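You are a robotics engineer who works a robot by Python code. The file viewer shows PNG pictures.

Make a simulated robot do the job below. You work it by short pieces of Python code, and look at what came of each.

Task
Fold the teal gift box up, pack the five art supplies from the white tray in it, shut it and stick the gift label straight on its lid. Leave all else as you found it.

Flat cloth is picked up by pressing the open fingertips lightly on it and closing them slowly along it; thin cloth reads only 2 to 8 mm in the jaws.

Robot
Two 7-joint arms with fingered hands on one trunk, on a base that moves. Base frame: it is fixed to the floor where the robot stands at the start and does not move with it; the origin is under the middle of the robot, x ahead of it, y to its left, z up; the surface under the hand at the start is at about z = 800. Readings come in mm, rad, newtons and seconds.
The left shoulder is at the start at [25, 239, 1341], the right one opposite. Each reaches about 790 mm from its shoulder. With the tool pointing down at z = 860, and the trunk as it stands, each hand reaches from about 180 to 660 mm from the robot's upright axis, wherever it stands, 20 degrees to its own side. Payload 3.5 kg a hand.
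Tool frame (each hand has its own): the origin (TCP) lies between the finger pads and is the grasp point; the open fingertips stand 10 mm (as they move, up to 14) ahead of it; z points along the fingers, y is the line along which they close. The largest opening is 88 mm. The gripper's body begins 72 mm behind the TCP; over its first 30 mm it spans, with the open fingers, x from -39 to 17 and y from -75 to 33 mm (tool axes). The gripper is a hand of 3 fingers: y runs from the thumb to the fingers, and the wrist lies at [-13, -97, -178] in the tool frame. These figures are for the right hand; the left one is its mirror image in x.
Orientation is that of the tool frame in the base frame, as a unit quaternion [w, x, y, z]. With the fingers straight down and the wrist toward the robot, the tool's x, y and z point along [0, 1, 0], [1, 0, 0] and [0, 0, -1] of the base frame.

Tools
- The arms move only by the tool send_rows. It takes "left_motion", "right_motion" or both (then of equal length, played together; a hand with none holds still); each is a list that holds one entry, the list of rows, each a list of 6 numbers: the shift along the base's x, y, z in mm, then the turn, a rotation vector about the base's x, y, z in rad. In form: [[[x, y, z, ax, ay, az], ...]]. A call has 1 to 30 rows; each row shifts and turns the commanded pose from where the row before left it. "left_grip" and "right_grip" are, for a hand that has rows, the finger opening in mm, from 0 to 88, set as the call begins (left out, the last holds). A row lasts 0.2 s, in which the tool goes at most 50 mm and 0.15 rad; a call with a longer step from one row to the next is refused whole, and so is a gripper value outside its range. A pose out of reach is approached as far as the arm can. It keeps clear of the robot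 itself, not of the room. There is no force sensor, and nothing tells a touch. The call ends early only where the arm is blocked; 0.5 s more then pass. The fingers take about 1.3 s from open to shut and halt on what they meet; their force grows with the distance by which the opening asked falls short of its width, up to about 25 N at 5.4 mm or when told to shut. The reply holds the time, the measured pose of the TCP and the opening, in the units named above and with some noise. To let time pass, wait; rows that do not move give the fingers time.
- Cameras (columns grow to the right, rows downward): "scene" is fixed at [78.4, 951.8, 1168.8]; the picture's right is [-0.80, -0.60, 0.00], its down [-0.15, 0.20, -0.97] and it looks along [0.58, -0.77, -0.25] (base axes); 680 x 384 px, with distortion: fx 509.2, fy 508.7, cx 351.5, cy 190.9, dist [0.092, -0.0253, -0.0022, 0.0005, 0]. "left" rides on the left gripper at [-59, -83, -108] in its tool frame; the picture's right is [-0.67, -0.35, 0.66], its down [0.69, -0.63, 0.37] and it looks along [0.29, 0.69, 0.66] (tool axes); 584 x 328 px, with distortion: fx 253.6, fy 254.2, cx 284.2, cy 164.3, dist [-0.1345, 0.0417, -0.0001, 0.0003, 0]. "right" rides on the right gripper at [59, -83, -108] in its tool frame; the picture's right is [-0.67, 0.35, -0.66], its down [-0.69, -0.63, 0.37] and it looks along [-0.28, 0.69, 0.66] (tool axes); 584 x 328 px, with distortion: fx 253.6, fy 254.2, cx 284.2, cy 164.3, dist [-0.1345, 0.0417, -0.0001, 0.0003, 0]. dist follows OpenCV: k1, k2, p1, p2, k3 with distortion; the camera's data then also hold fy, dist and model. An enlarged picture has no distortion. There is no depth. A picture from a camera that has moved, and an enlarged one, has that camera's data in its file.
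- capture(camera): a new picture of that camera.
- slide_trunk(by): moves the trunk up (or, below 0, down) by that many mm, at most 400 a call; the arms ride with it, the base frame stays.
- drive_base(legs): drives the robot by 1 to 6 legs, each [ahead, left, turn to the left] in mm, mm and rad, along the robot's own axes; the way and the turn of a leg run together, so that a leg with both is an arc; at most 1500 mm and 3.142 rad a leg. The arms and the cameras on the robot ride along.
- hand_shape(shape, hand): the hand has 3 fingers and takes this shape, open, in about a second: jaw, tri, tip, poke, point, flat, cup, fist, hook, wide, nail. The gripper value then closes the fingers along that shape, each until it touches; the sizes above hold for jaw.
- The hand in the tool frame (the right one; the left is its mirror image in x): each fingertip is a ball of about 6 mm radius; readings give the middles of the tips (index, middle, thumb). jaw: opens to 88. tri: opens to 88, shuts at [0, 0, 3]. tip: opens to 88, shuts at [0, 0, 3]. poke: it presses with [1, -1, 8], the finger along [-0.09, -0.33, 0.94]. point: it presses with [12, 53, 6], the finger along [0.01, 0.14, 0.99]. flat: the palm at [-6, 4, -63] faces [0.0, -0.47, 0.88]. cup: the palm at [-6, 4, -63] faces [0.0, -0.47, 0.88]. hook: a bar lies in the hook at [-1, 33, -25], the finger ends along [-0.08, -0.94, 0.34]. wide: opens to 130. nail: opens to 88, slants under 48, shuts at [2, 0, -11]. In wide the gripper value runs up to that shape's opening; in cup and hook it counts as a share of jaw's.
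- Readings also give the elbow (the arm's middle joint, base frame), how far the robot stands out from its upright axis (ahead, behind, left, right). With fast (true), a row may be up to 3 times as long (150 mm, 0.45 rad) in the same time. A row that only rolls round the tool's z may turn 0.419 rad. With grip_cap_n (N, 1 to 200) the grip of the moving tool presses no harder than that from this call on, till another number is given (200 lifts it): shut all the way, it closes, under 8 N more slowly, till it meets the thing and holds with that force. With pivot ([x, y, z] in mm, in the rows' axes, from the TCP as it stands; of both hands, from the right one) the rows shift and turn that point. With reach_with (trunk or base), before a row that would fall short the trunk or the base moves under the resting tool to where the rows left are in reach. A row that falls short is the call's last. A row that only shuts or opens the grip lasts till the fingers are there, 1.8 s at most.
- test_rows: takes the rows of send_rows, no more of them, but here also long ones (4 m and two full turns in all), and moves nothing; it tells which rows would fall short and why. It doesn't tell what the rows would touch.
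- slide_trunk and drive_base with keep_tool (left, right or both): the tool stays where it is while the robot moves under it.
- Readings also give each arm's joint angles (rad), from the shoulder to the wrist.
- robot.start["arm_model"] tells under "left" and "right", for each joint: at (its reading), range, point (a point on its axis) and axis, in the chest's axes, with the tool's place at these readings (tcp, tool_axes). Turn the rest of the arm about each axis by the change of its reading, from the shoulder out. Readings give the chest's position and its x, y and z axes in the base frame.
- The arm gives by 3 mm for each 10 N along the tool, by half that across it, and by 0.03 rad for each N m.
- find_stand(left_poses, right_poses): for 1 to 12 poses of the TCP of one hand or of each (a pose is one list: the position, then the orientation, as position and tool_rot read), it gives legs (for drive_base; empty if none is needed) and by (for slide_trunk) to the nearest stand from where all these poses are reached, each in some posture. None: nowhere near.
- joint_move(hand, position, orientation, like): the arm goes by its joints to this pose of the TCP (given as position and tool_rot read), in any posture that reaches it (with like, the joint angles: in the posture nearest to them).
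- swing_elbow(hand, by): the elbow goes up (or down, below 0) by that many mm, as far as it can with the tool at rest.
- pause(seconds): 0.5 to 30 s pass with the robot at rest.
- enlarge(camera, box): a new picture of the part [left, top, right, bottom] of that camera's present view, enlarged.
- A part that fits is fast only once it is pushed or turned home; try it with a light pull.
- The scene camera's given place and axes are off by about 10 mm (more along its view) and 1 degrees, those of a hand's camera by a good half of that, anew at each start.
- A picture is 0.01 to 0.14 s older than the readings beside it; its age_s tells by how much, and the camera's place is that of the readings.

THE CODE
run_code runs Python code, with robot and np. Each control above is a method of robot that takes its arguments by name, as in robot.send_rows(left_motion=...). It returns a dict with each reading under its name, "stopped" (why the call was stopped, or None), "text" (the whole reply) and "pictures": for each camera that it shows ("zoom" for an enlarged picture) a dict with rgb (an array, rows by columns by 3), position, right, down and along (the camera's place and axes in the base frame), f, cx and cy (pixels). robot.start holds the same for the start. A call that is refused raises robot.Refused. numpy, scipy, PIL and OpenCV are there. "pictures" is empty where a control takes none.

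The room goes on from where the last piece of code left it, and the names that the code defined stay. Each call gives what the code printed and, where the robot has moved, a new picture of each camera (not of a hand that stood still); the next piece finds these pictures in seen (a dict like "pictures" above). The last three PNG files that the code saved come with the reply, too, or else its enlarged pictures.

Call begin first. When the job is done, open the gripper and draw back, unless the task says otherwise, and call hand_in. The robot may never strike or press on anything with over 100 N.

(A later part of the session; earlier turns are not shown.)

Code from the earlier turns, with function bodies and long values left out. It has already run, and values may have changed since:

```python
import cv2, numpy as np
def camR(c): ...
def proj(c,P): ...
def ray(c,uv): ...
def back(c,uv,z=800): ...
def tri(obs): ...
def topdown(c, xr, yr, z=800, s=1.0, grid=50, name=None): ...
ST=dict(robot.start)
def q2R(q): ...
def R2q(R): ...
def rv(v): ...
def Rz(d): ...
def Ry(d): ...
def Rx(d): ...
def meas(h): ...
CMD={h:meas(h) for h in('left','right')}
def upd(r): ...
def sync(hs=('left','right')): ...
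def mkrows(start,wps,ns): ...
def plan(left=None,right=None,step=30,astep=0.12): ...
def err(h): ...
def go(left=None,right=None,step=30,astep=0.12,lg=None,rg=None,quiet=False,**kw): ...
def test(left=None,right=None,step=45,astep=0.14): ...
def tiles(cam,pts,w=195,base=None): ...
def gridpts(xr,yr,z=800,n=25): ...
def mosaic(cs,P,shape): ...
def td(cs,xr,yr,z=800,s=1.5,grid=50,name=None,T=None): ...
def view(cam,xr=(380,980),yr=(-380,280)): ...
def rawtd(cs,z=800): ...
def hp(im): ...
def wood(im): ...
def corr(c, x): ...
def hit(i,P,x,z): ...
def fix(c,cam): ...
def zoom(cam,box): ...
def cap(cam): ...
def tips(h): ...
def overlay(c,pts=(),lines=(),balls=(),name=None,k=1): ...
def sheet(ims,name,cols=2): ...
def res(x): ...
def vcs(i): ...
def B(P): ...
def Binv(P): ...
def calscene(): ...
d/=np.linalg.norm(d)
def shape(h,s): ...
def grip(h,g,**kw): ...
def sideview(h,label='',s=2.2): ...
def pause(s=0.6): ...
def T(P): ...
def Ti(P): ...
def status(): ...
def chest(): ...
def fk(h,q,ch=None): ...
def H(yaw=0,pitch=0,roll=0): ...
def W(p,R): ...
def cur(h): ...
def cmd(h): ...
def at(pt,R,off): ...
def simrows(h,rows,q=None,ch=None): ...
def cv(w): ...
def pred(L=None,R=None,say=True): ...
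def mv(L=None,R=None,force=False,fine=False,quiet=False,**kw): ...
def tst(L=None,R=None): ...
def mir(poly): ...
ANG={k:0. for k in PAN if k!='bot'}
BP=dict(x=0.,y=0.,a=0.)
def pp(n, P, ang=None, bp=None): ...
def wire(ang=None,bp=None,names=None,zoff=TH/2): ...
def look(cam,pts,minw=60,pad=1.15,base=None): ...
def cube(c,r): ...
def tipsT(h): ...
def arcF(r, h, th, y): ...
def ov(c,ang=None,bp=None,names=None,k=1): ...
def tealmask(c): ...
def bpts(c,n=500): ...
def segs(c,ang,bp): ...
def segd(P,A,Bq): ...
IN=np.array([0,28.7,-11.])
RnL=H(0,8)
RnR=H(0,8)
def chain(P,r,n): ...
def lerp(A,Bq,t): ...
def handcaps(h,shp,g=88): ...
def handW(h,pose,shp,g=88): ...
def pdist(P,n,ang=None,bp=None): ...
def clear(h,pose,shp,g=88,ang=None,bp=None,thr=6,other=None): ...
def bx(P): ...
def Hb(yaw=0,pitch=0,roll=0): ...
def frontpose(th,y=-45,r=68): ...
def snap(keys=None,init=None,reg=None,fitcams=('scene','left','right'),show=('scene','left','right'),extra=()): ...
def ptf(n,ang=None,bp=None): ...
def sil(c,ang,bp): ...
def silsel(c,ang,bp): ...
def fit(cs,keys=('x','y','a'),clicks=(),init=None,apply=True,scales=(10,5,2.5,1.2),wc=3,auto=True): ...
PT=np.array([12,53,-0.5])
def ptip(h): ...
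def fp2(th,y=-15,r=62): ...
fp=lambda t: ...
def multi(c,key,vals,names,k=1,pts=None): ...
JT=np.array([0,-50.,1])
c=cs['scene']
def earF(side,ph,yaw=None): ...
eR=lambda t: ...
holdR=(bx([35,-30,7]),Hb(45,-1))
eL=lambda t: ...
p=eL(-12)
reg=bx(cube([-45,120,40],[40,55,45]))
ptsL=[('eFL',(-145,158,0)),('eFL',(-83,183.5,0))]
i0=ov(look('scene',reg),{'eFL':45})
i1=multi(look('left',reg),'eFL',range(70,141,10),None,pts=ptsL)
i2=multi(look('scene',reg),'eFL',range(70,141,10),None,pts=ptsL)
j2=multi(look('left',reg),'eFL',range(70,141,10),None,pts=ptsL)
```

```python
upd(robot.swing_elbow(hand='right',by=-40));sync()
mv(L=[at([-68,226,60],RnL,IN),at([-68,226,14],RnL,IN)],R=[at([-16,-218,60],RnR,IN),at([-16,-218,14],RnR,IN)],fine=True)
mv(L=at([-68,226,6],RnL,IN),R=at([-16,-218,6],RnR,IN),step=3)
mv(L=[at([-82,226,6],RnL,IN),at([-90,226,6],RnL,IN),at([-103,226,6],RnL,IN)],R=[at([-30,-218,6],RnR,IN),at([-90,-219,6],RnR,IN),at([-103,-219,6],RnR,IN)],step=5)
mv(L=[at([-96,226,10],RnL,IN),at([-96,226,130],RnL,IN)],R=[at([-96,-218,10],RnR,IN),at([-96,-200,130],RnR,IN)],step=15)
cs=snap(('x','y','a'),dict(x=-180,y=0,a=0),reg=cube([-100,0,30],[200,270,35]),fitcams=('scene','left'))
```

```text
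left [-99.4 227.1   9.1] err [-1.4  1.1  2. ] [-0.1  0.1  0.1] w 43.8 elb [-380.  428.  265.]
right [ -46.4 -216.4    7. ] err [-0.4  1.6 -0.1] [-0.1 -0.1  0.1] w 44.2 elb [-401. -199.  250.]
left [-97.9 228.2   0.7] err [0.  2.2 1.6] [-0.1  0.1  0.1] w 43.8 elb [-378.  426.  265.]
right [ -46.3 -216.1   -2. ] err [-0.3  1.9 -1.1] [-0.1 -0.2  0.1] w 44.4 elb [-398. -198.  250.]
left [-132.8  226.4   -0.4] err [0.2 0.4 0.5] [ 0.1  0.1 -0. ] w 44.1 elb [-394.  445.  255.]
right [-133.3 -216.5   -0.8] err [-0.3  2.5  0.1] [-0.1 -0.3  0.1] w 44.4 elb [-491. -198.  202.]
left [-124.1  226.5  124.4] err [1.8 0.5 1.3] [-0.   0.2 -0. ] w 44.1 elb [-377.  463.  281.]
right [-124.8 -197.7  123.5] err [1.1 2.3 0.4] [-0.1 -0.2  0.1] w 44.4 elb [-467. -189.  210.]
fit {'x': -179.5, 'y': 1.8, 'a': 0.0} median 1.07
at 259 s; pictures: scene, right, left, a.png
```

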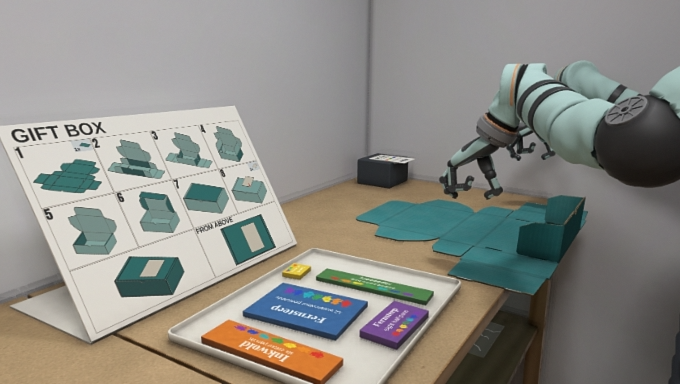

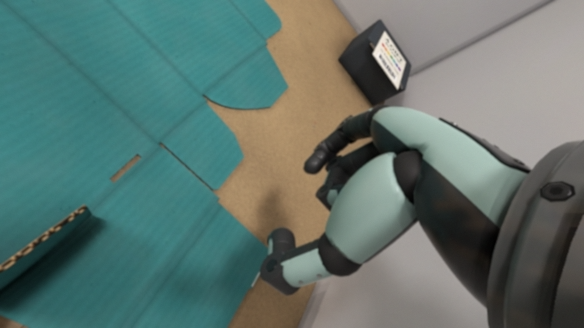

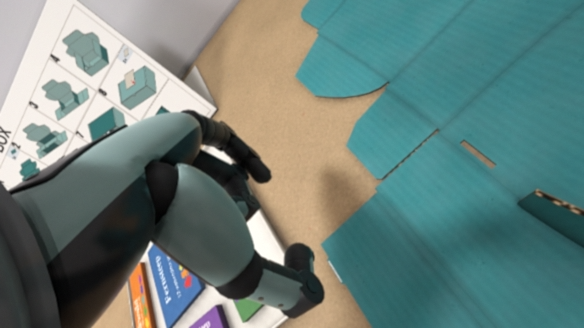

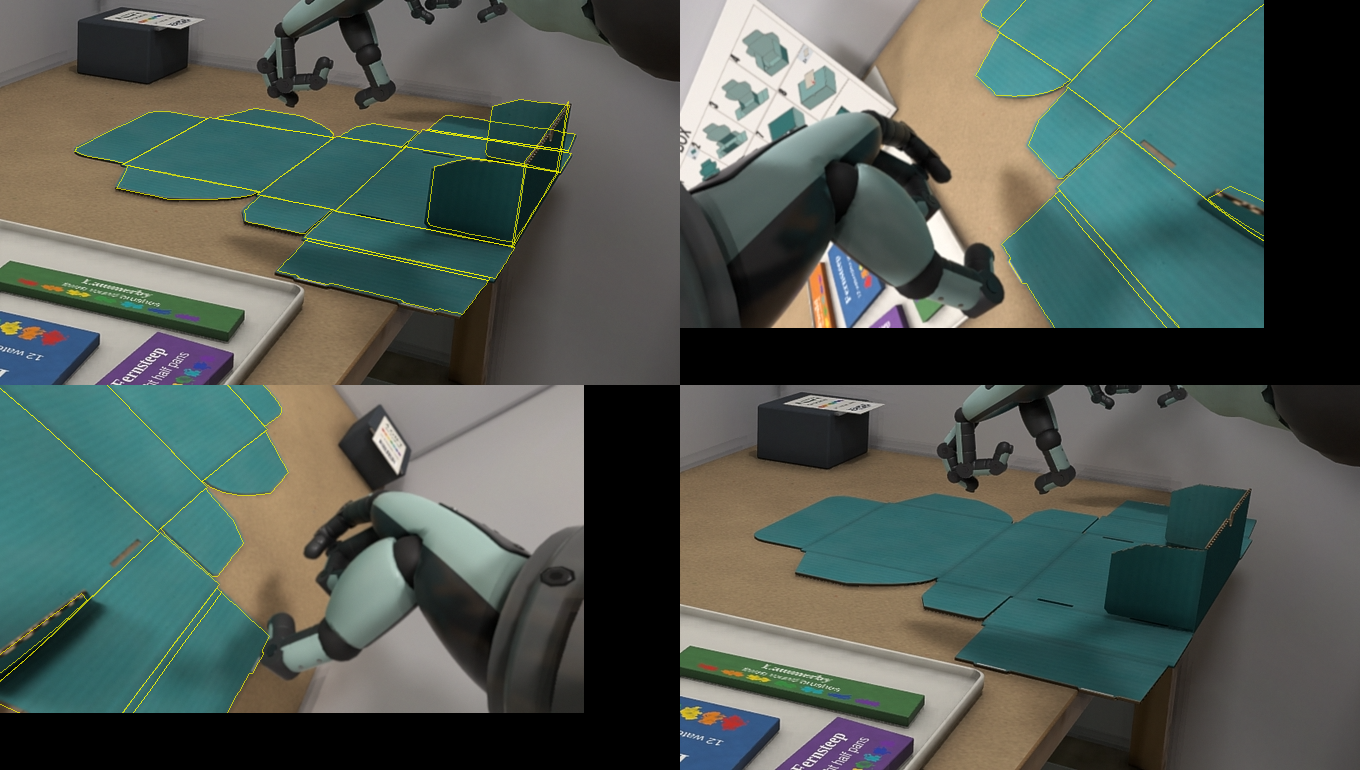

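```python
mv(L=([-150,260,200],H(-30,-10)),R=([-200,-170,190],H(0,0)))
shape('left','flat');shape('right','point')
upd(robot.drive_base(legs=[[70,10,0]]));sync()
upd(robot.slide_trunk(by=-50));sync();status()
FTL=np.array([0,83.,-16]);print(ST['left_fingertips'])
def pad(th,yaw=-70,pitch=-28,y=137,xf=245,dl=20): 
    return at(pp('lid',[xf,y,-9],{'B':th,'lid':dl*min(1,th/38)}),H(yaw,pitch),FTL)
for th in(14,30,60,90,105): print(th,pad(th)[0].round(),clear('left',pad(th),'flat',0,{'B':th,'lid':20*min(1,th/38),'wL':15},thr=15))
pred(L=[pad(14,y=200),pad(14)]);pred(L=[pad(t) for t in(14,40,70,105)])
pred(R=at(bx([-62,-155,-15]),H(0,0),PT));pred(R=(bx([30,-20,7]),H(45,-1)))
```

```text
left [-148.6  260.1  201. ] err [1.4 0.1 1. ] [-0.1 -0.3 -0.2] w 44.1 elb [-427.  565.  321.]
right [-198.8 -166.1  188.1] err [ 1.2  3.9 -1.9] [-0.   0.3  0. ] w 44.4 elb [-523. -189.  196.]
left tcpT [-79.2 269.5 152.7] elbowT [-349.  578.  274.] q [0.564, 0.916, -0.695, 2.14, 0.949, -1.23, 0.941] flat 80.4
right tcpT [-129.9 -156.9  139.1] elbowT [-453. -221.  150.] q [0.119, 0.372, 0.059, 2.267, 1.002, -2.037, 0.901] point 80.4
baseT [-536.  129.] out [542.0, 254.0, 525.0, 413.0] rightmost -284 chest [-542.  127.  430.] [-306.0, 148.0]
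[[-9.9, 79.6, -20.0], [9.4, 88.7, -15.6], [-33.1, 47.7, -40.0]]
14 [ 38. 201.  -8.] index-wL:-1 middle-wL:7 thumb-wL:-1
30 [ 11. 201.  47.] index-wL:-5 middle-wL:9 thumb-wL:3
60 [-63. 201. 104.] index-wL:-5 middle-wL:14 thumb-wL:13
90 [-150.  201.  115.] index-wL:0 thumb-wL:9
105 [-192.  201.  103.] index-wL:2 thumb-wL:4
pred left elbow end [-260.  404.  241.] min y 404.0 min z 235.0 q [ 0.85  0.3  -0.67  0.52  2.42 -1.04 -1.51] short 0.0 
pred left elbow end [-373.  608.  293.] min y 404.0 min z 232.0 q [ 0.53  1.07 -1.07  2.13  1.26 -0.27 -0.26] short 0.0 
pred right elbow end [-678. -205.  195.] min y -222.0 min z 147.0 q [-0.6   0.36 -0.09  2.26  0.48 -1.07  0.45] short 0.0 
pred right elbow end [-473. -215.  146.] min y -222.0 min z 146.0 q [ 0.07  0.38 -0.33  1.94  0.97 -1.38  0.05] short 0.0
at 266 s; pictures: scene, right, left
```

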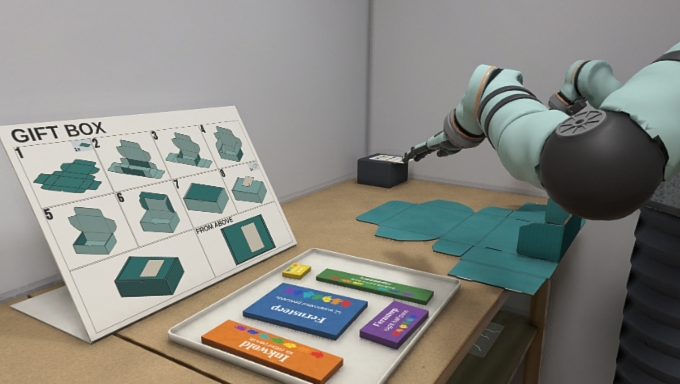

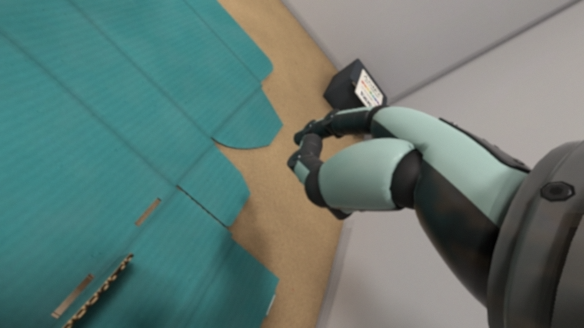

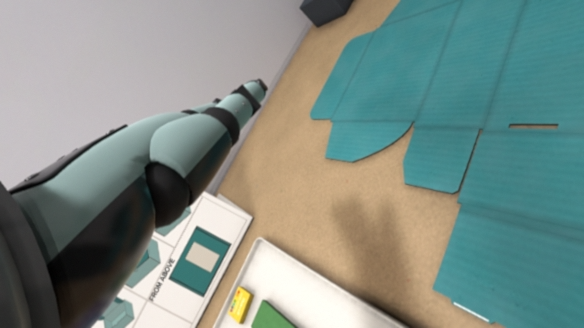

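```python
pr=lambda z,x=-63:at(bx([x,-156,z]),H(0,0),PT)
mv(L=at([60,215,140],H(-70,-22),FTL),R=[pr(110),pr(16)],fine=True)
print(tipsT('right')[0],clear('right',cur('right'),'point',thr=15))
mv(R=[pr(8),pr(-2,-62.5),pr(-12,-61)],step=2.5)
c=look('scene',cube([-30,0,50],[230,270,60]));d=cap('left');sheet([c,d],'a.png');print(tipsT('right')[0])
```

```text
pred right elbow end [-677. -229.  206.] min y -251.0 min z 148.0 q [-0.61  0.45 -0.09  2.37  0.52 -1.17  0.58] short 55.3 FLAG
Traceback (most recent call last):
  File "code61", line 3, in <module>
    mv(L=at([60,215,140],H(-70,-22),FTL),R=[pr(110),pr(16)],fine=True)
    ~~^^^^^^^^^^^^^^^^^^^^^^^^^^^^^^^^^^^^^^^^^^^^^^^^^^^^^^^^^^^^^^^^
  File "code22", line 33, in mv
    if not pred(L,R,False) and not force: raise RuntimeError('guard')
                                          ^^^^^^^^^^^^^^^^^^^^^^^^^^^
RuntimeError: guard
at 266 s; pictures: none, as the robot has not moved
```

```python
mv(L=at([60,215,140],H(-70,-22),FTL),R=[pr(45,20),pr(16)],fine=True)
print(tipsT('right')[0],clear('right',cur('right'),'point',thr=15))
mv(R=[pr(8),pr(-2,-62.5),pr(-12,-61)],step=2.5)
c=look('scene',cube([-30,0,50],[230,270,60]));d=cap('left');sheet([c,d],'a.png');print(tipsT('right')[0])
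```

```text
left [ 35.7 281.1  95.5] err [-0.  -0.5  1.4] [-0.1 -0.1 -0.1] w 80.4 elb [-279.  510.  271.]
right [-296.1 -167.2   17. ] err [-0.7 -1.   1.5] [-0.3 -0.  -0. ] w 80.4 elb [-683. -212.  199.]
[-244.099 -154.973   16.516] index-SR:9
right [-295.8 -168.3   -9.4] err [-2.4 -2.   3.1] [-0.2 -0.2 -0.1] w 80.4 elb [-679. -207.  201.]
[-244.287 -156.976   -9.795]
at 273 s; pictures: scene, right, left, a.png
```

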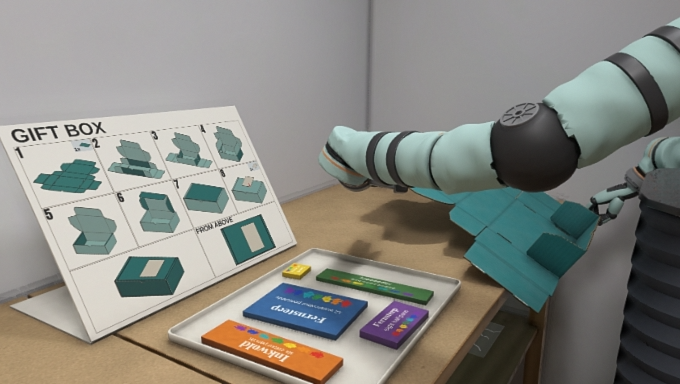

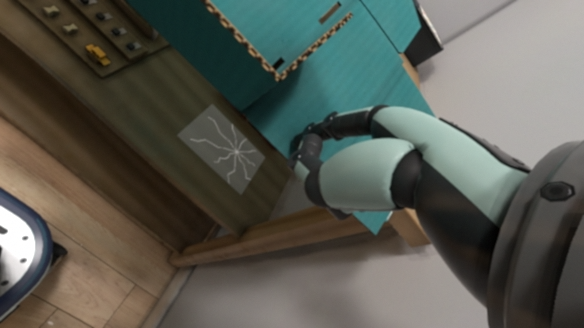

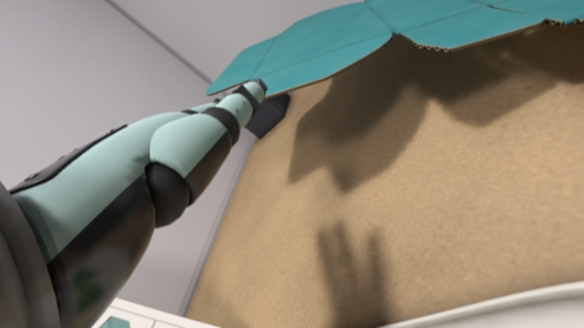

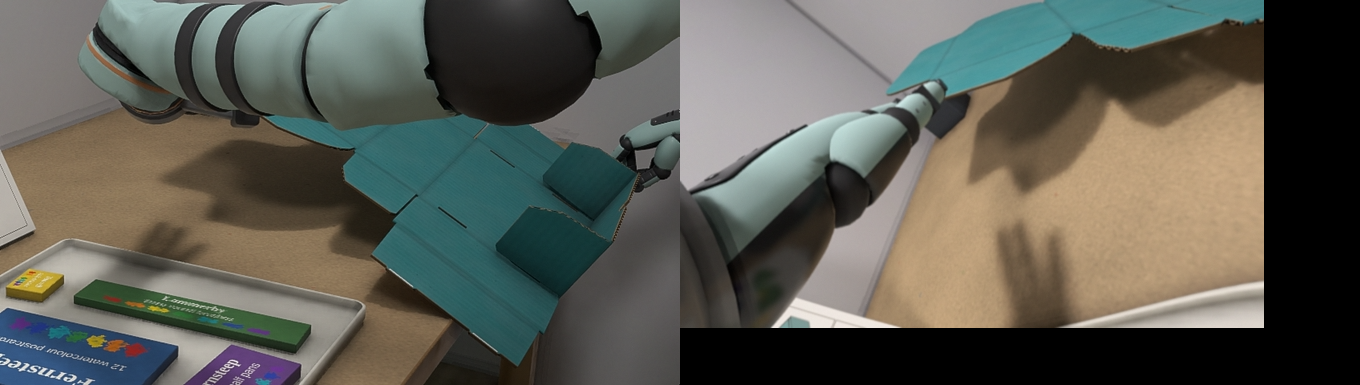

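```python
BP['z']=0.;BPflat=dict(BP)
fit([],('x','y','a','z','p','B'),init=dict(p=-25,z=-22,B=-6,lid=-3),clicks=[(c,'IL',(70.5,269,1.5),(372,256)),(c,'IL',(-70.5,269,1.5),(517,365)),(c,'eBL',(133,183.5,1.5),(343,173)),(c,'lid',(153,104.5,1.5),(354,150)),(c,'bot',(56,109,1.5),(438,206)),(d,'lid',(153,104.5,1.5),(393,33)),(c,'bot',(56,-109,1.5),(491,152))])
sheet([ov(c),ov(d)],'a.png')
print(pp('wL',[[216,169.5,0],[270,169.5,0],[245,137,0],[293,104.5,0]]))
```

```text
fit {'x': -178.8, 'y': 6.7, 'a': 1.4, 'z': -29.7, 'p': -29.8, 'B': -4.2} median 2.09
[[  0.684 180.544 104.646]
 [ 50.534 181.735 125.372]
 [ 28.232 148.693 115.777]
 [ 73.319 117.261 134.199]]
at 273 s; pictures: a.png
```

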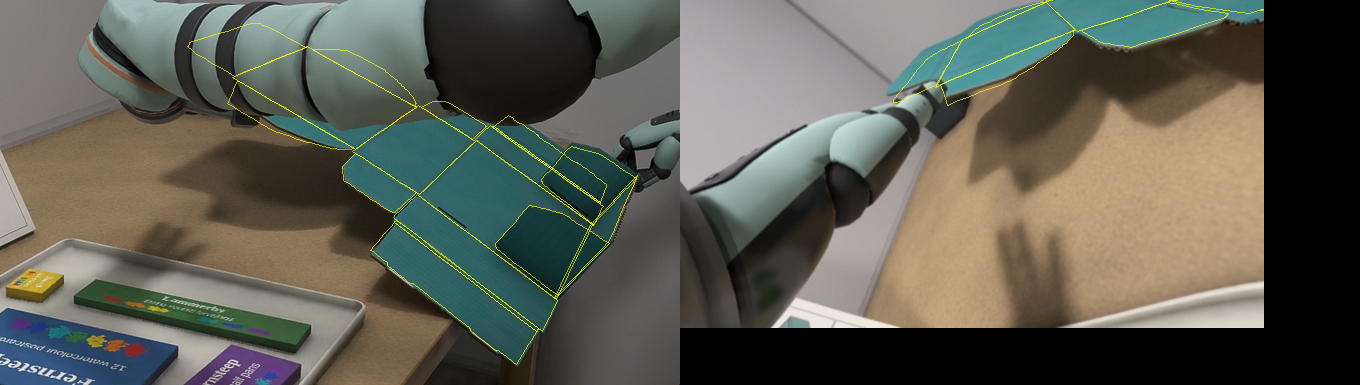

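```python
Rp=H(-72,-24)
mv(L=[at([32,215,60],Rp,FTL),at([58,138,60],Rp,FTL)],step=15)
mv(R=[pr(-2,-62.5),pr(10),pr(30)],step=3)
c=look('scene',cube([-30,0,50],[230,270,60]));d=cap('left');e=cap('right');sheet([c,d,e],'a.png');print(tipsT('left'))
```

```text
left [ 36.6 203.7  13.5] err [-0.  -0.3  1.9] [0.1 0.1 0.4] w 80.4 elb [-264.  421.  239.]
right [-292.1 -164.8   30.7] err [-1.1 -2.1  1.2] [-0.2  0.1  0. ] w 80.4 elb [-677. -211.  196.]
[[ 47.327 138.637  64.349]
 [ 68.265 136.192  62.704]
 [ 13.004 167.743  68.48 ]]
at 279 s; pictures: scene, right, left, a.png
```

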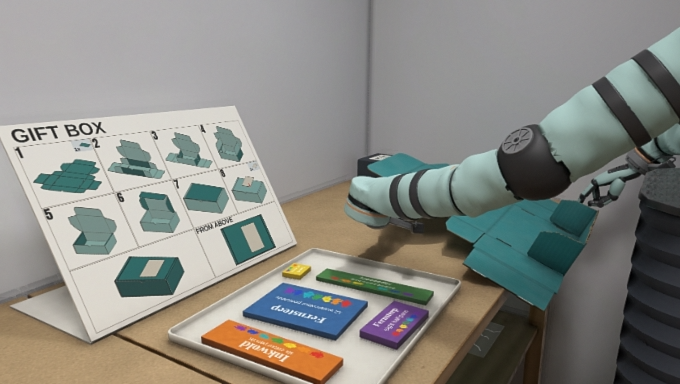

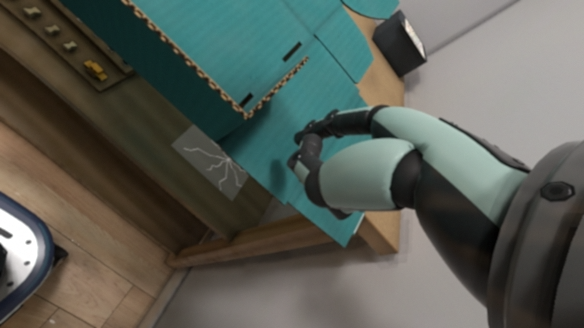

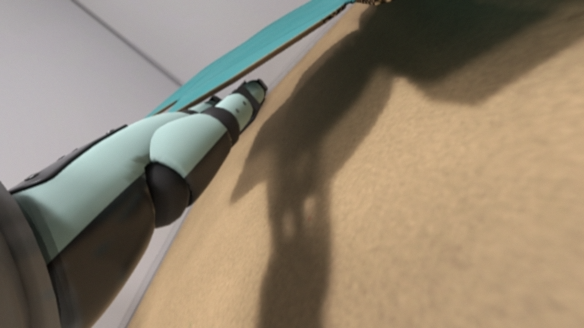

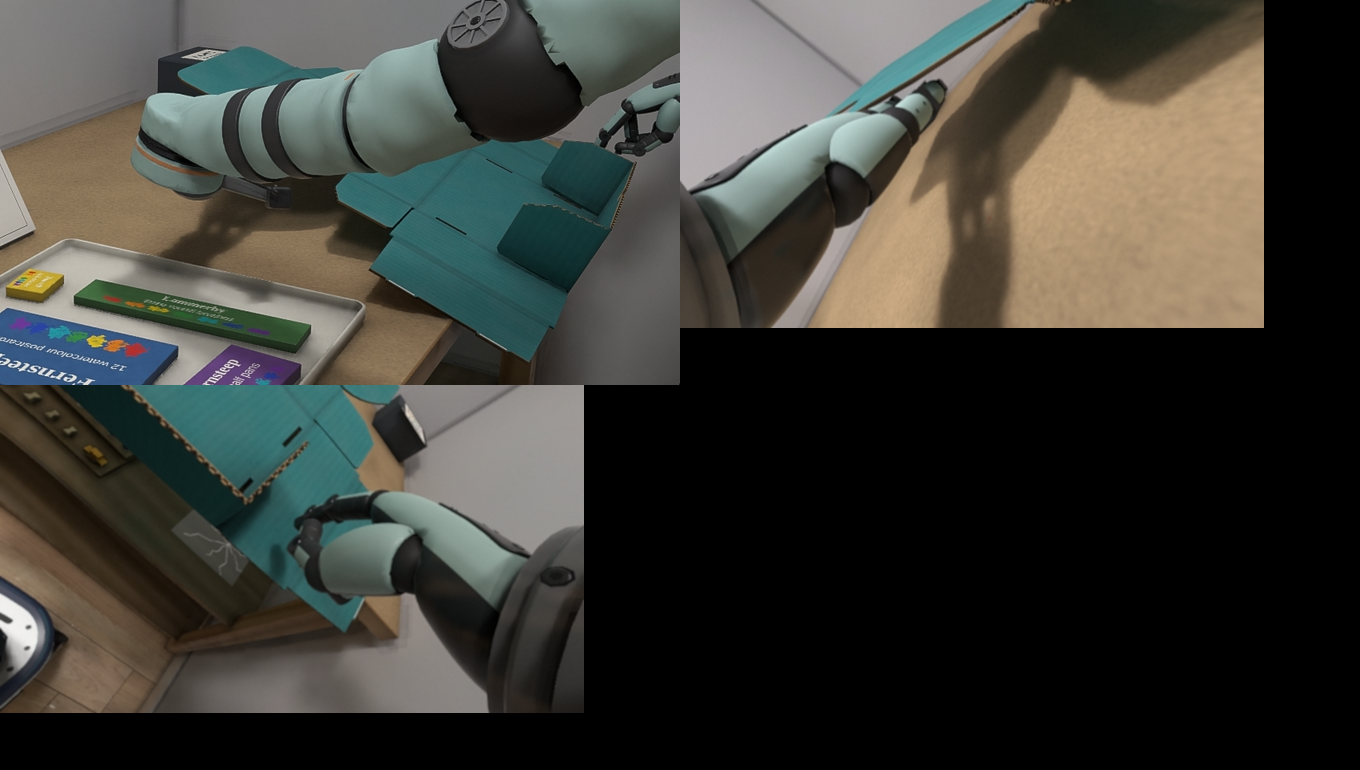

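```python
BP.update(BPflat);BP.update(x=-179,y=3,a=0.5);ANG.update(B=0,lid=0)
def holdpose(x,y,yaw,lean=0,z=7): return (bx([x,y,z]),Hb(yaw,-1,0)@rv([0,np.radians(lean),0]))
for hp_ in [(40,20,70,0),(35,20,70,12),(35,20,70,-12),(25,20,60,0)]:
    P=holdpose(*hp_);print(hp_,(P[0]+P[1]@np.array([-13,-97,-178])).round())
    for th in(80,90,100): print('  ',th,clear('right',P,'jaw',88,{'B':th,'lid':20},thr=8))
    pred(R=[(P[0]+[0,0,110],P[1]),P])
```

```text
(40, 20, 70, 0) [-160.  -75.  183.]
   80 cuff-lid:6 index-bot:-3 middle-B:2 middle-bot:-3 thumb-bot:-4 thumb-table:-1
   90 cuff-lid:-22 cuff-tuck:-6 cuff-wR:-8 index-bot:-3 middle-B:-1 middle-bot:-3 middle-lid:8 palm-B:3 palm-lid:2 thumb-bot:-4 thumb-table:-1
   100 cuff-lid:-39 cuff-tuck:-4 cuff-wR:-10 index-bot:-3 middle-B:-7 middle-bot:-3 middle-lid:-5 palm-B:-10 palm-lid:-12 thumb-bot:-4 thumb-table:-1
pred right elbow end [-412. -223.  163.] min y -275.0 min z 163.0 q [ 0.27  0.43 -0.45  1.77  1.3  -1.43 -0.28] short 0.0 FLAG
(35, 20, 70, 12) [-131.  -88.  177.]
   80 cuff-lid:-17 cuff-tuck:8 cuff-wR:-13 index-bot:-2 middle-B:4 middle-bot:-5 middle-table:-2 palm-B:7 thumb-bot:-4
   90 cuff-lid:-39 cuff-tuck:6 cuff-wR:-24 index-bot:-2 middle-B:-2 middle-bot:-5 middle-lid:2 middle-table:-2 palm-B:-5 palm-lid:-4 thumb-bot:-4
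   100 cuff-lid:-26 cuff-wR:-1 index-B:5 index-bot:-2 index-lid:4 middle-B:-7 middle-bot:-5 middle-lid:-1 middle-table:-2 palm-B:-14 palm-lid:-14 thumb-bot:-4 thumb-lid:3
pred right elbow end [-392. -218.  168.] min y -283.0 min z 168.0 q [ 0.33  0.42 -0.42  1.64  1.53 -1.56 -0.23] short 0.0 FLAG
(35, 20, 70, -12) [-200.  -63.  182.]
   80 cam-F:5 index-bot:-4 index-table:-1 middle-bot:-1 thumb-bot:-4
   90 cam-F:5 index-bot:-4 index-table:-1 middle-B:7 middle-bot:-1 thumb-bot:-4
   100 cam-F:5 cuff-lid:-20 cuff-tuck:-16 cuff-wR:4 index-bot:-4 index-table:-1 middle-B:3 middle-bot:-1 palm-lid:5 thumb-bot:-4
pred right elbow end [-437. -232.  160.] min y -267.0 min z 160.0 q [ 0.19  0.47 -0.52  1.9   1.03 -1.27 -0.31] short 0.0 FLAG
(25, 20, 60, 0) [-192.  -70.  183.]
   80 index-bot:-3 middle-bot:-3 thumb-bot:-4 thumb-table:-1
   90 cuff-lid:6 index-bot:-3 middle-B:7 middle-bot:-3 thumb-bot:-4 thumb-table:-1
   100 cuff-lid:-28 cuff-tuck:-19 cuff-wR:-6 index-bot:-3 middle-B:-1 middle-bot:-3 middle-lid:5 palm-B:3 palm-lid:0 thumb-bot:-4 thumb-table:-1
pred right elbow end [-442. -217.  152.] min y -259.0 min z 152.0 q [ 0.17  0.4  -0.44  1.88  1.13 -1.41 -0.11] short 0.0
at 279 s; pictures: none, as the robot has not moved
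```

```python
mv(R=[([-265,-170,75],None),([-190,-140,160],H(10,0))])
shape('right','jaw');sync('right')
upd(robot.swing_elbow(hand='right',by=-25));sync('right')
holdR=holdpose(30,25,55,-5)
mv(R=[(holdR[0]+[0,0,140],holdR[1]),(holdR[0]+[0,0,55],holdR[1])],fine=True)
mv(R=holdR,step=6)
cs=snap(init=dict(B=25,lid=12),reg=cube([-100,0,60],[200,270,70]))
```

```text
pred right elbow end [-496. -270.  171.] min y -270.0 min z 167.0 q [-0.01  0.54  0.05  2.49  1.22 -2.04  0.95] short 1.5 FLAG
Traceback (most recent call last):
  File "code66", line 2, in <module>
    mv(R=[([-265,-170,75],None),([-190,-140,160],H(10,0))])
    ~~^^^^^^^^^^^^^^^^^^^^^^^^^^^^^^^^^^^^^^^^^^^^^^^^^^^^^
  File "code22", line 33, in mv
    if not pred(L,R,False) and not force: raise RuntimeError('guard')
                                          ^^^^^^^^^^^^^^^^^^^^^^^^^^^
RuntimeError: guard
at 279 s; pictures: none, as the robot has not moved
```

```python
def elbmin(R):
    o=simrows('right',plan(None,cv(R),1e9,1e9)['right']);return min(a[1][1] for a in o),max(a[2] for a in o)
def tuck(by=-25):
    keep=CMD['right'];e0=Ti(ST['right_elbow']);l0=CMD['left'];upd(robot.swing_elbow(hand='right',by=by));sync('right');e1=Ti(ST['right_elbow']);print('tuck',e0.round(),'->',e1.round());return np.linalg.norm(e1-e0)>4
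def mvR(R,lim=-250,**kw):
    if isinstance(R,tuple): R=[R]
    R=list(R);p,Q=cmd('right');
    for i,(a,b) in enumerate(R):
        p=p if a is None else a;Q=Q if b is None else b;R[i]=(p,Q)
    for i,w in enumerate(R):
        for k in range(3):
            if elbmin(w)[0]>lim or not tuck(-20): break
        last=i==len(R)-1
        mv(R=w,**{**kw,'fine':kw.get('fine',False) and last,'quiet':not last})
mvR([([-265,-170,75],None),([-190,-140,160],H(10,0))])
shape('right','jaw');sync('right')
holdR=holdpose(30,25,55,-5)
mvR([(holdR[0]+[0,0,140],holdR[1]),(holdR[0]+[0,0,55],holdR[1])],fine=True)
mv(R=holdR,step=6)
cs=snap(init=dict(B=25,lid=12),reg=cube([-100,0,60],[200,270,70]))
```

```text
tuck [-641. -227.  183.] -> [-640. -179.  164.]
right [-189.3 -142.7  159.5] err [ 0.7 -2.7 -0.5] [-0.1 -0.2 -0.1] w 80.4 elb [-497. -227.  150.]
right [-150.2   30.2   62.7] err [-1.   2.   0.7] [-0.   0.2  0. ] w 83.2 elb [-448. -181.  140.]
right [-151.1   29.4   11. ] err [-1.9  1.2  4. ] [ 0.6 -0.6 -0.1] w 87.8 elb [-465. -175.  136.]
at 289 s; pictures: scene, right, a.png
```

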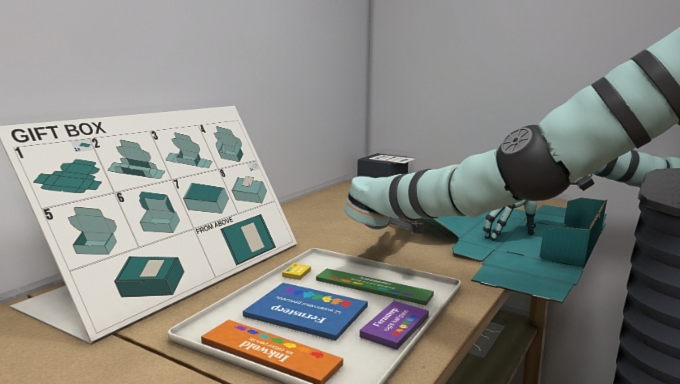

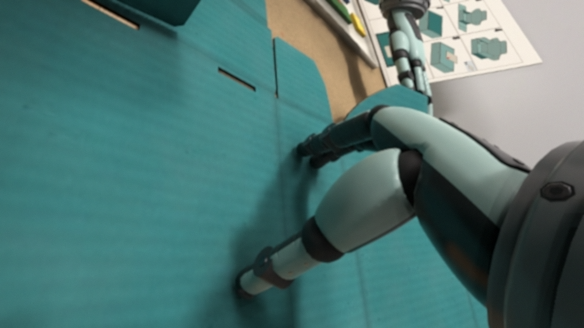

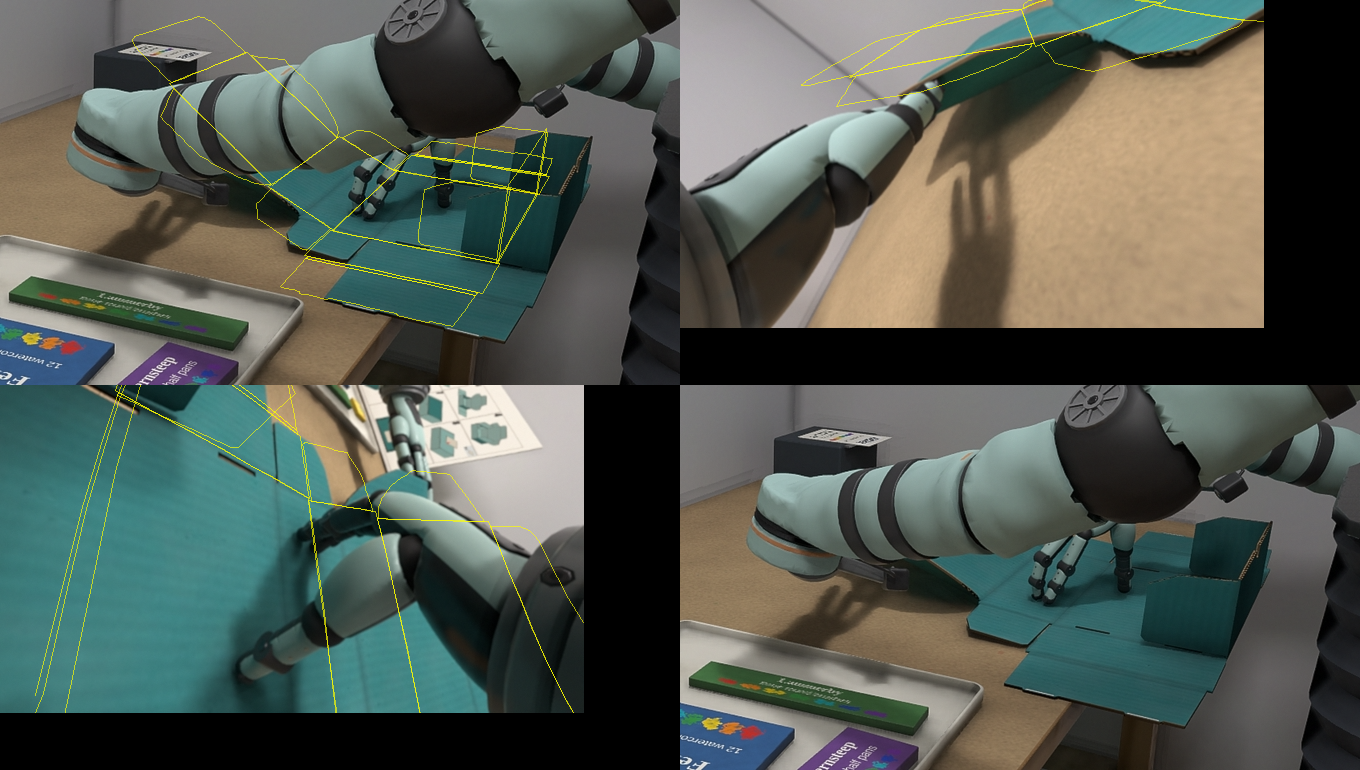

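```python
c=cs['scene']
fit([],('x','y','a'),init=dict(B=2,lid=25),clicks=[(c,'IL',(70.5,269,1.5),(324,298)),(c,'IL',(-70.5,269,1.5),(506,339)),(c,'bot',(56,109,1.5),(396,242)),(cs['right'],'bot',(56,109,1.5),(255,88)),(cs['right'],'bot',(-25,109,1.5),(139,28))])
sheet([ov(cs[k]) for k in cs],'a.png')
print(tipsT('right'),tipsT('left'))
tp=lambda x,z=25:at([x,BP['y']-5,z],H(35,-15),JT)
tst(R=[(tp(-310)[0]+[40,0,110],H(35,-15)),(tp(-310)[0]+[0,0,70],H(35,-15)),tp(-310)])
```

```text
fit {'x': -219.5, 'y': 3.7, 'a': 0.2} median 1.2
[[-127.514   72.488   10.579]
 [-114.707   65.958   10.736]
 [-180.214  -12.155    8.957]] [[ 47.388 141.522  60.774]
 [ 68.339 136.112  62.975]
 [ 13.332 167.795  69.249]]
pred right elbow end [-670.  -50.  179.] min y -175.0 min z 132.0 q [-0.63 -0.14 -0.27  2.34  0.74 -1.18 -0.5 ] short 25.4 FLAG
right hand would fall short: row 1, 2 (row 1: joint 4 at its end (1 is at the shoulder); short by 17.0 mm and 0.052 rad; another posture of the arm reaches the last pose; with reach_with the robot looks for a place from which the rows are in reach)
right fingertips at the last pose, as now bent (base frame): [[325.0, -19.0, 851.0], [337.0, -29.0, 850.0], [256.0, -86.0, 826.0]]
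at 289 s; pictures: scene, a.png
```

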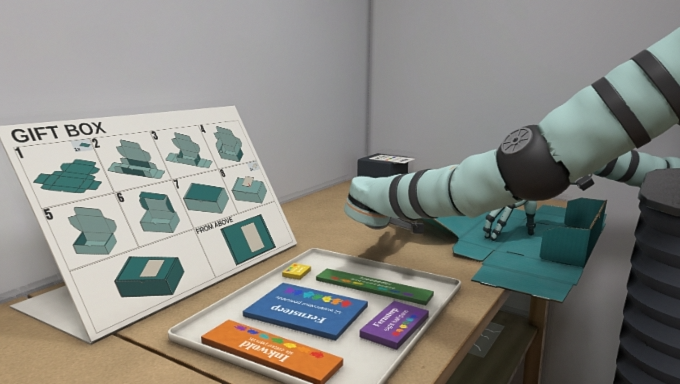

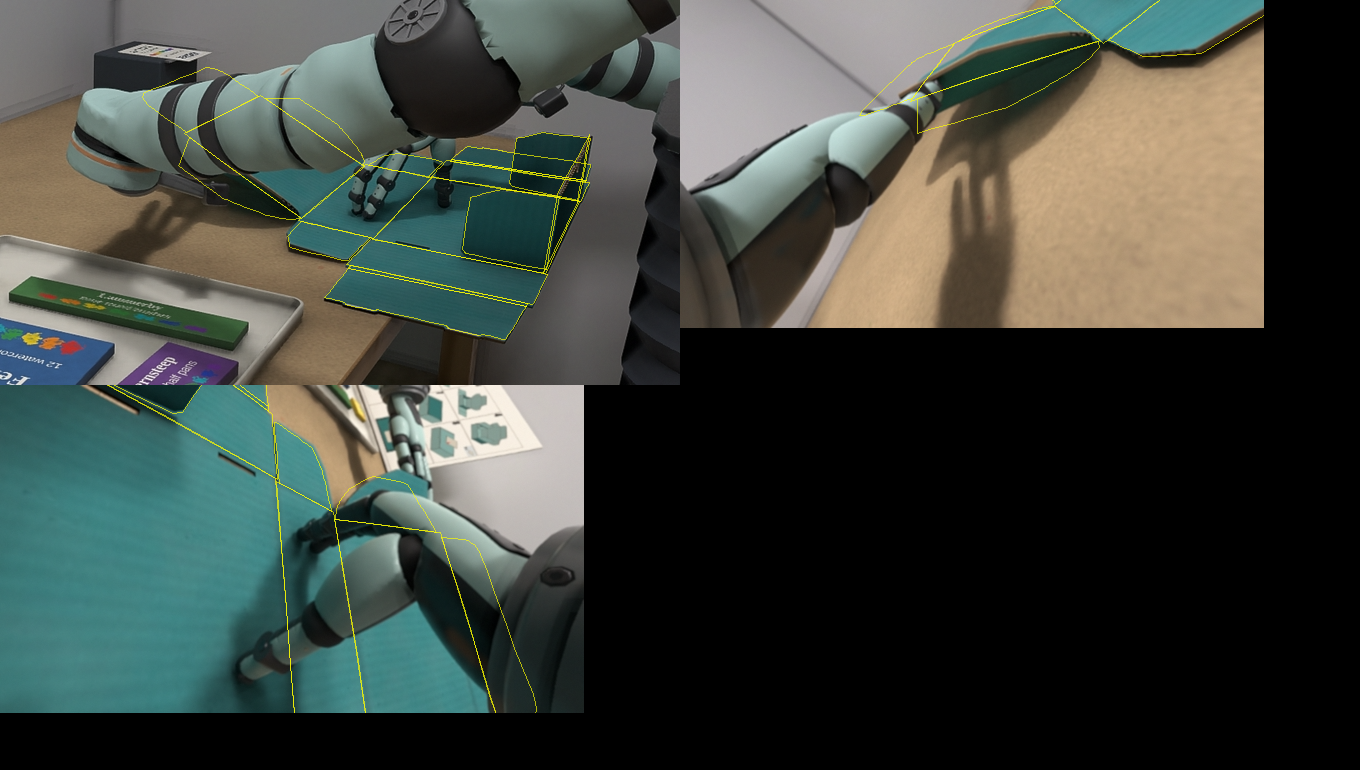

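```python
Rp=H(-72,-18)
mv(L=[at([45,138,45],Rp,FTL),at([32,138,30],Rp,FTL)],step=6)
print(clear('left',cur('left'),'flat',0,{'B':0,'lid':15,'wL':15},thr=40))
Rt=H(35,-4)
tp=lambda x,z=28:at([x,BP['y']-5,z],Rt,JT)
tst(R=[at([-200,-10,95],Rt,JT),tp(-318,90),tp(-316)])
cs=snap(init=dict(B=1,lid=12,wL=12),reg=cube([-100,0,60],[200,270,70]))
```

```text
left [  7.9 209.9  -9.6] err [-1.3  1.5  1.3] [-0.4  0.1  0.4] w 80.5 elb [-279.  442.  234.]
index-lid:22 index-wL:-7 middle-lid:28 middle-table:26 middle-wL:-7 palm-wL:30 thumb-wL:1
pred right elbow end [-617. -164.  152.] min y -171.0 min z 129.0 q [-0.38  0.23 -0.5   2.36  0.52 -1.35  0.2 ] short 9.6 FLAG
right hand would fall short: row 2 (row 2: joint 4 at its end (1 is at the shoulder); short by 6.0 mm and 0.0 rad; another posture of the arm reaches the last pose; with reach_with the robot looks for a place from which the rows are in reach)
right fingertips at the last pose, as now bent (base frame): [[321.0, -18.0, 835.0], [331.0, -28.0, 834.0], [249.0, -86.0, 829.0]]
at 291 s; pictures: scene, right, left, a.png
```

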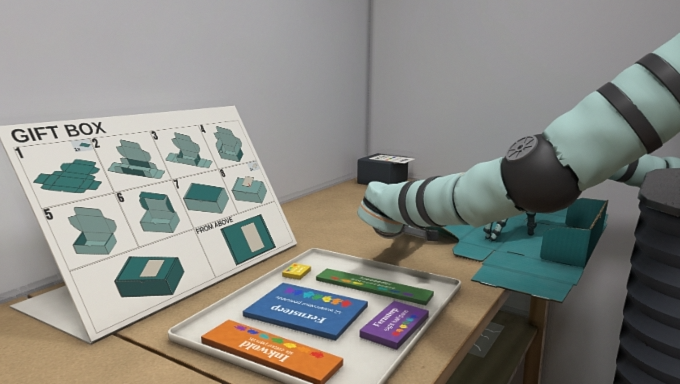

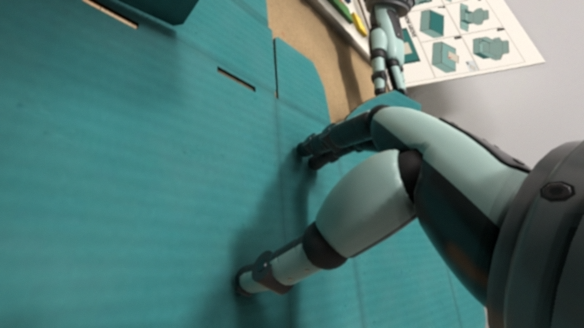

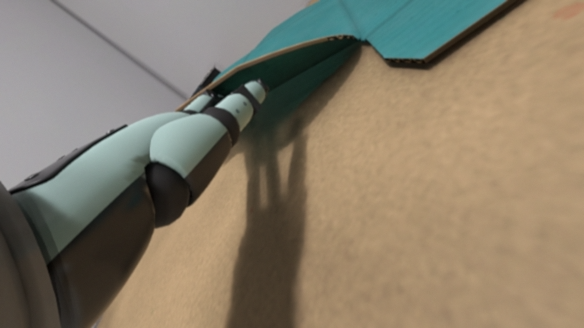

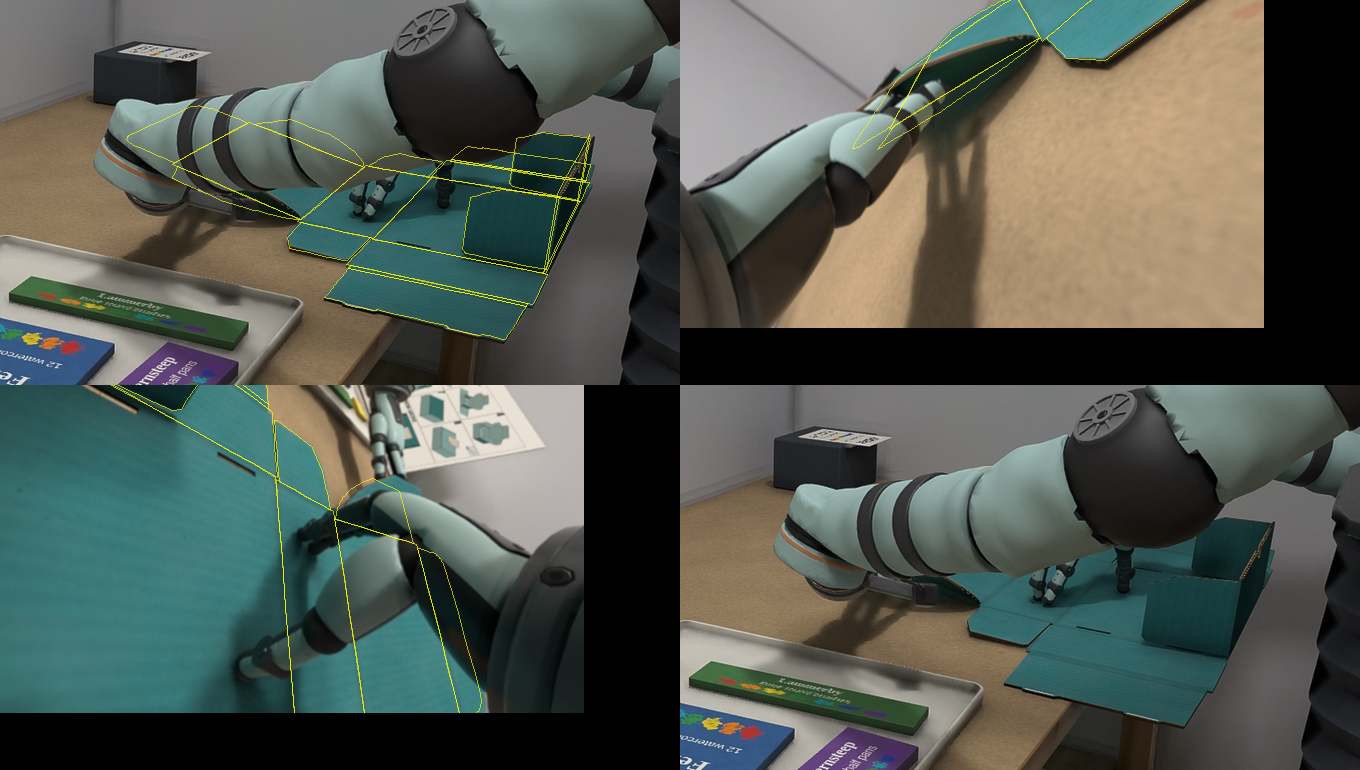

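```python
upd(robot.drive_base(legs=[[-25,0,0]],keep_tool='both'));sync();status()
mv(R=(cmd('right')[0]+[0,0,35],None),step=7)
c=look('scene',cube([-180,100,40],[120,170,50]));print(tipsT('left'))
mv(R=[at([-210,-10,95],Rt,JT),tp(-322,88)],step=30)
d=look('scene',cube([-180,100,40],[120,170,50]))
sheet([ov(c),ov(d)],'a.png')
```

```text
left tcpT [  8.1 210.   -9.5] elbowT [-281.  414.  246.] q [0.859, 0.346, -0.721, 0.648, 2.164, -1.007, -1.257] flat 80.5
right tcpT [-149.3   30.5   11.3] elbowT [-467. -177.  141.] q [0.169, 0.246, -0.36, 1.841, 0.944, -1.433, -0.131] jaw 77.2
baseT [-555.  124.] out [608.0, 244.0, 360.0, 366.0] rightmost -242 chest [-567.  127.  432.] [-306.0, 148.0]
right [-149.2   29.3   47.7] err [ 0.1 -1.2  1.4] [0. 0. 0.] w 82.4 elb [-456. -178.  145.]
[[ 22.721 137.59   35.182]
 [ 43.481 136.502  28.352]
 [-11.599 166.555  40.021]]
right [-279.8   24.6   93.8] err [ 1.4 -2.7  1.3] [ 0.  -0.1 -0.1] w 82.4 elb [-592. -168.  140.]
at 298 s; pictures: scene, right, a.png
```

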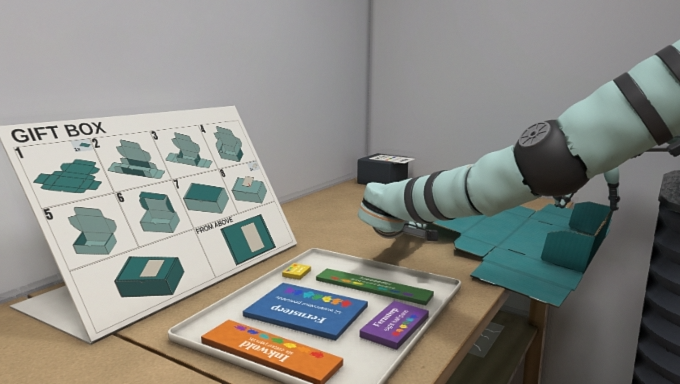

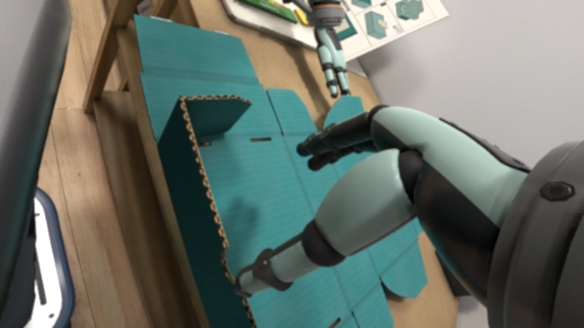

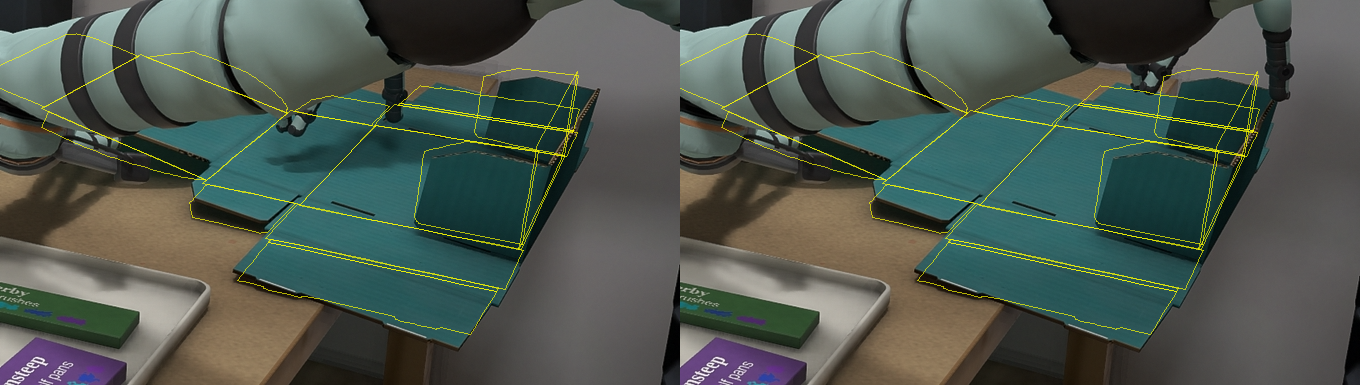

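```python
mv(R=[tp(-330,80),tp(-330,22),tp(-315,22)],step=12)
upd(robot.drive_base(legs=[[52,0,0]]));sync();status()
print(tipsT('right'),tipsT('left'))
cs=snap(init=dict(x=-165,p=-7,z=-5,B=-2,lid=0,wL=5),reg=cube([-100,0,60],[200,270,70]))
```

```text
right [-273.9   26.5   26.1] err [ 0.3 -0.8 -0.4] [-0.2  0.1  0. ] w 82.4 elb [-600. -187.  145.]
left tcpT [ 61.5 208.5 -10.5] elbowT [-233.  410.  246.] q [0.859, 0.346, -0.721, 0.648, 2.164, -1.007, -1.257] flat 80.5
right tcpT [-221.3   26.5   26.1] elbowT [-550. -184.  148.] q [-0.255, 0.297, -0.504, 2.276, 0.557, -1.353, 0.297] jaw 82.4
baseT [-508.  129.] out [609.0, 250.0, 360.0, 380.0] rightmost -251 chest [-514.  126.  429.] [-307.0, 148.0]
[[-184.287   58.668   27.831]
 [-174.551   46.437   24.897]
 [-261.924   -2.982   22.172]] [[ 73.876 137.52   35.282]
 [ 94.635 136.432  28.452]
 [ 39.556 166.485  40.121]]
at 302 s; pictures: scene, right, left, a.png
```

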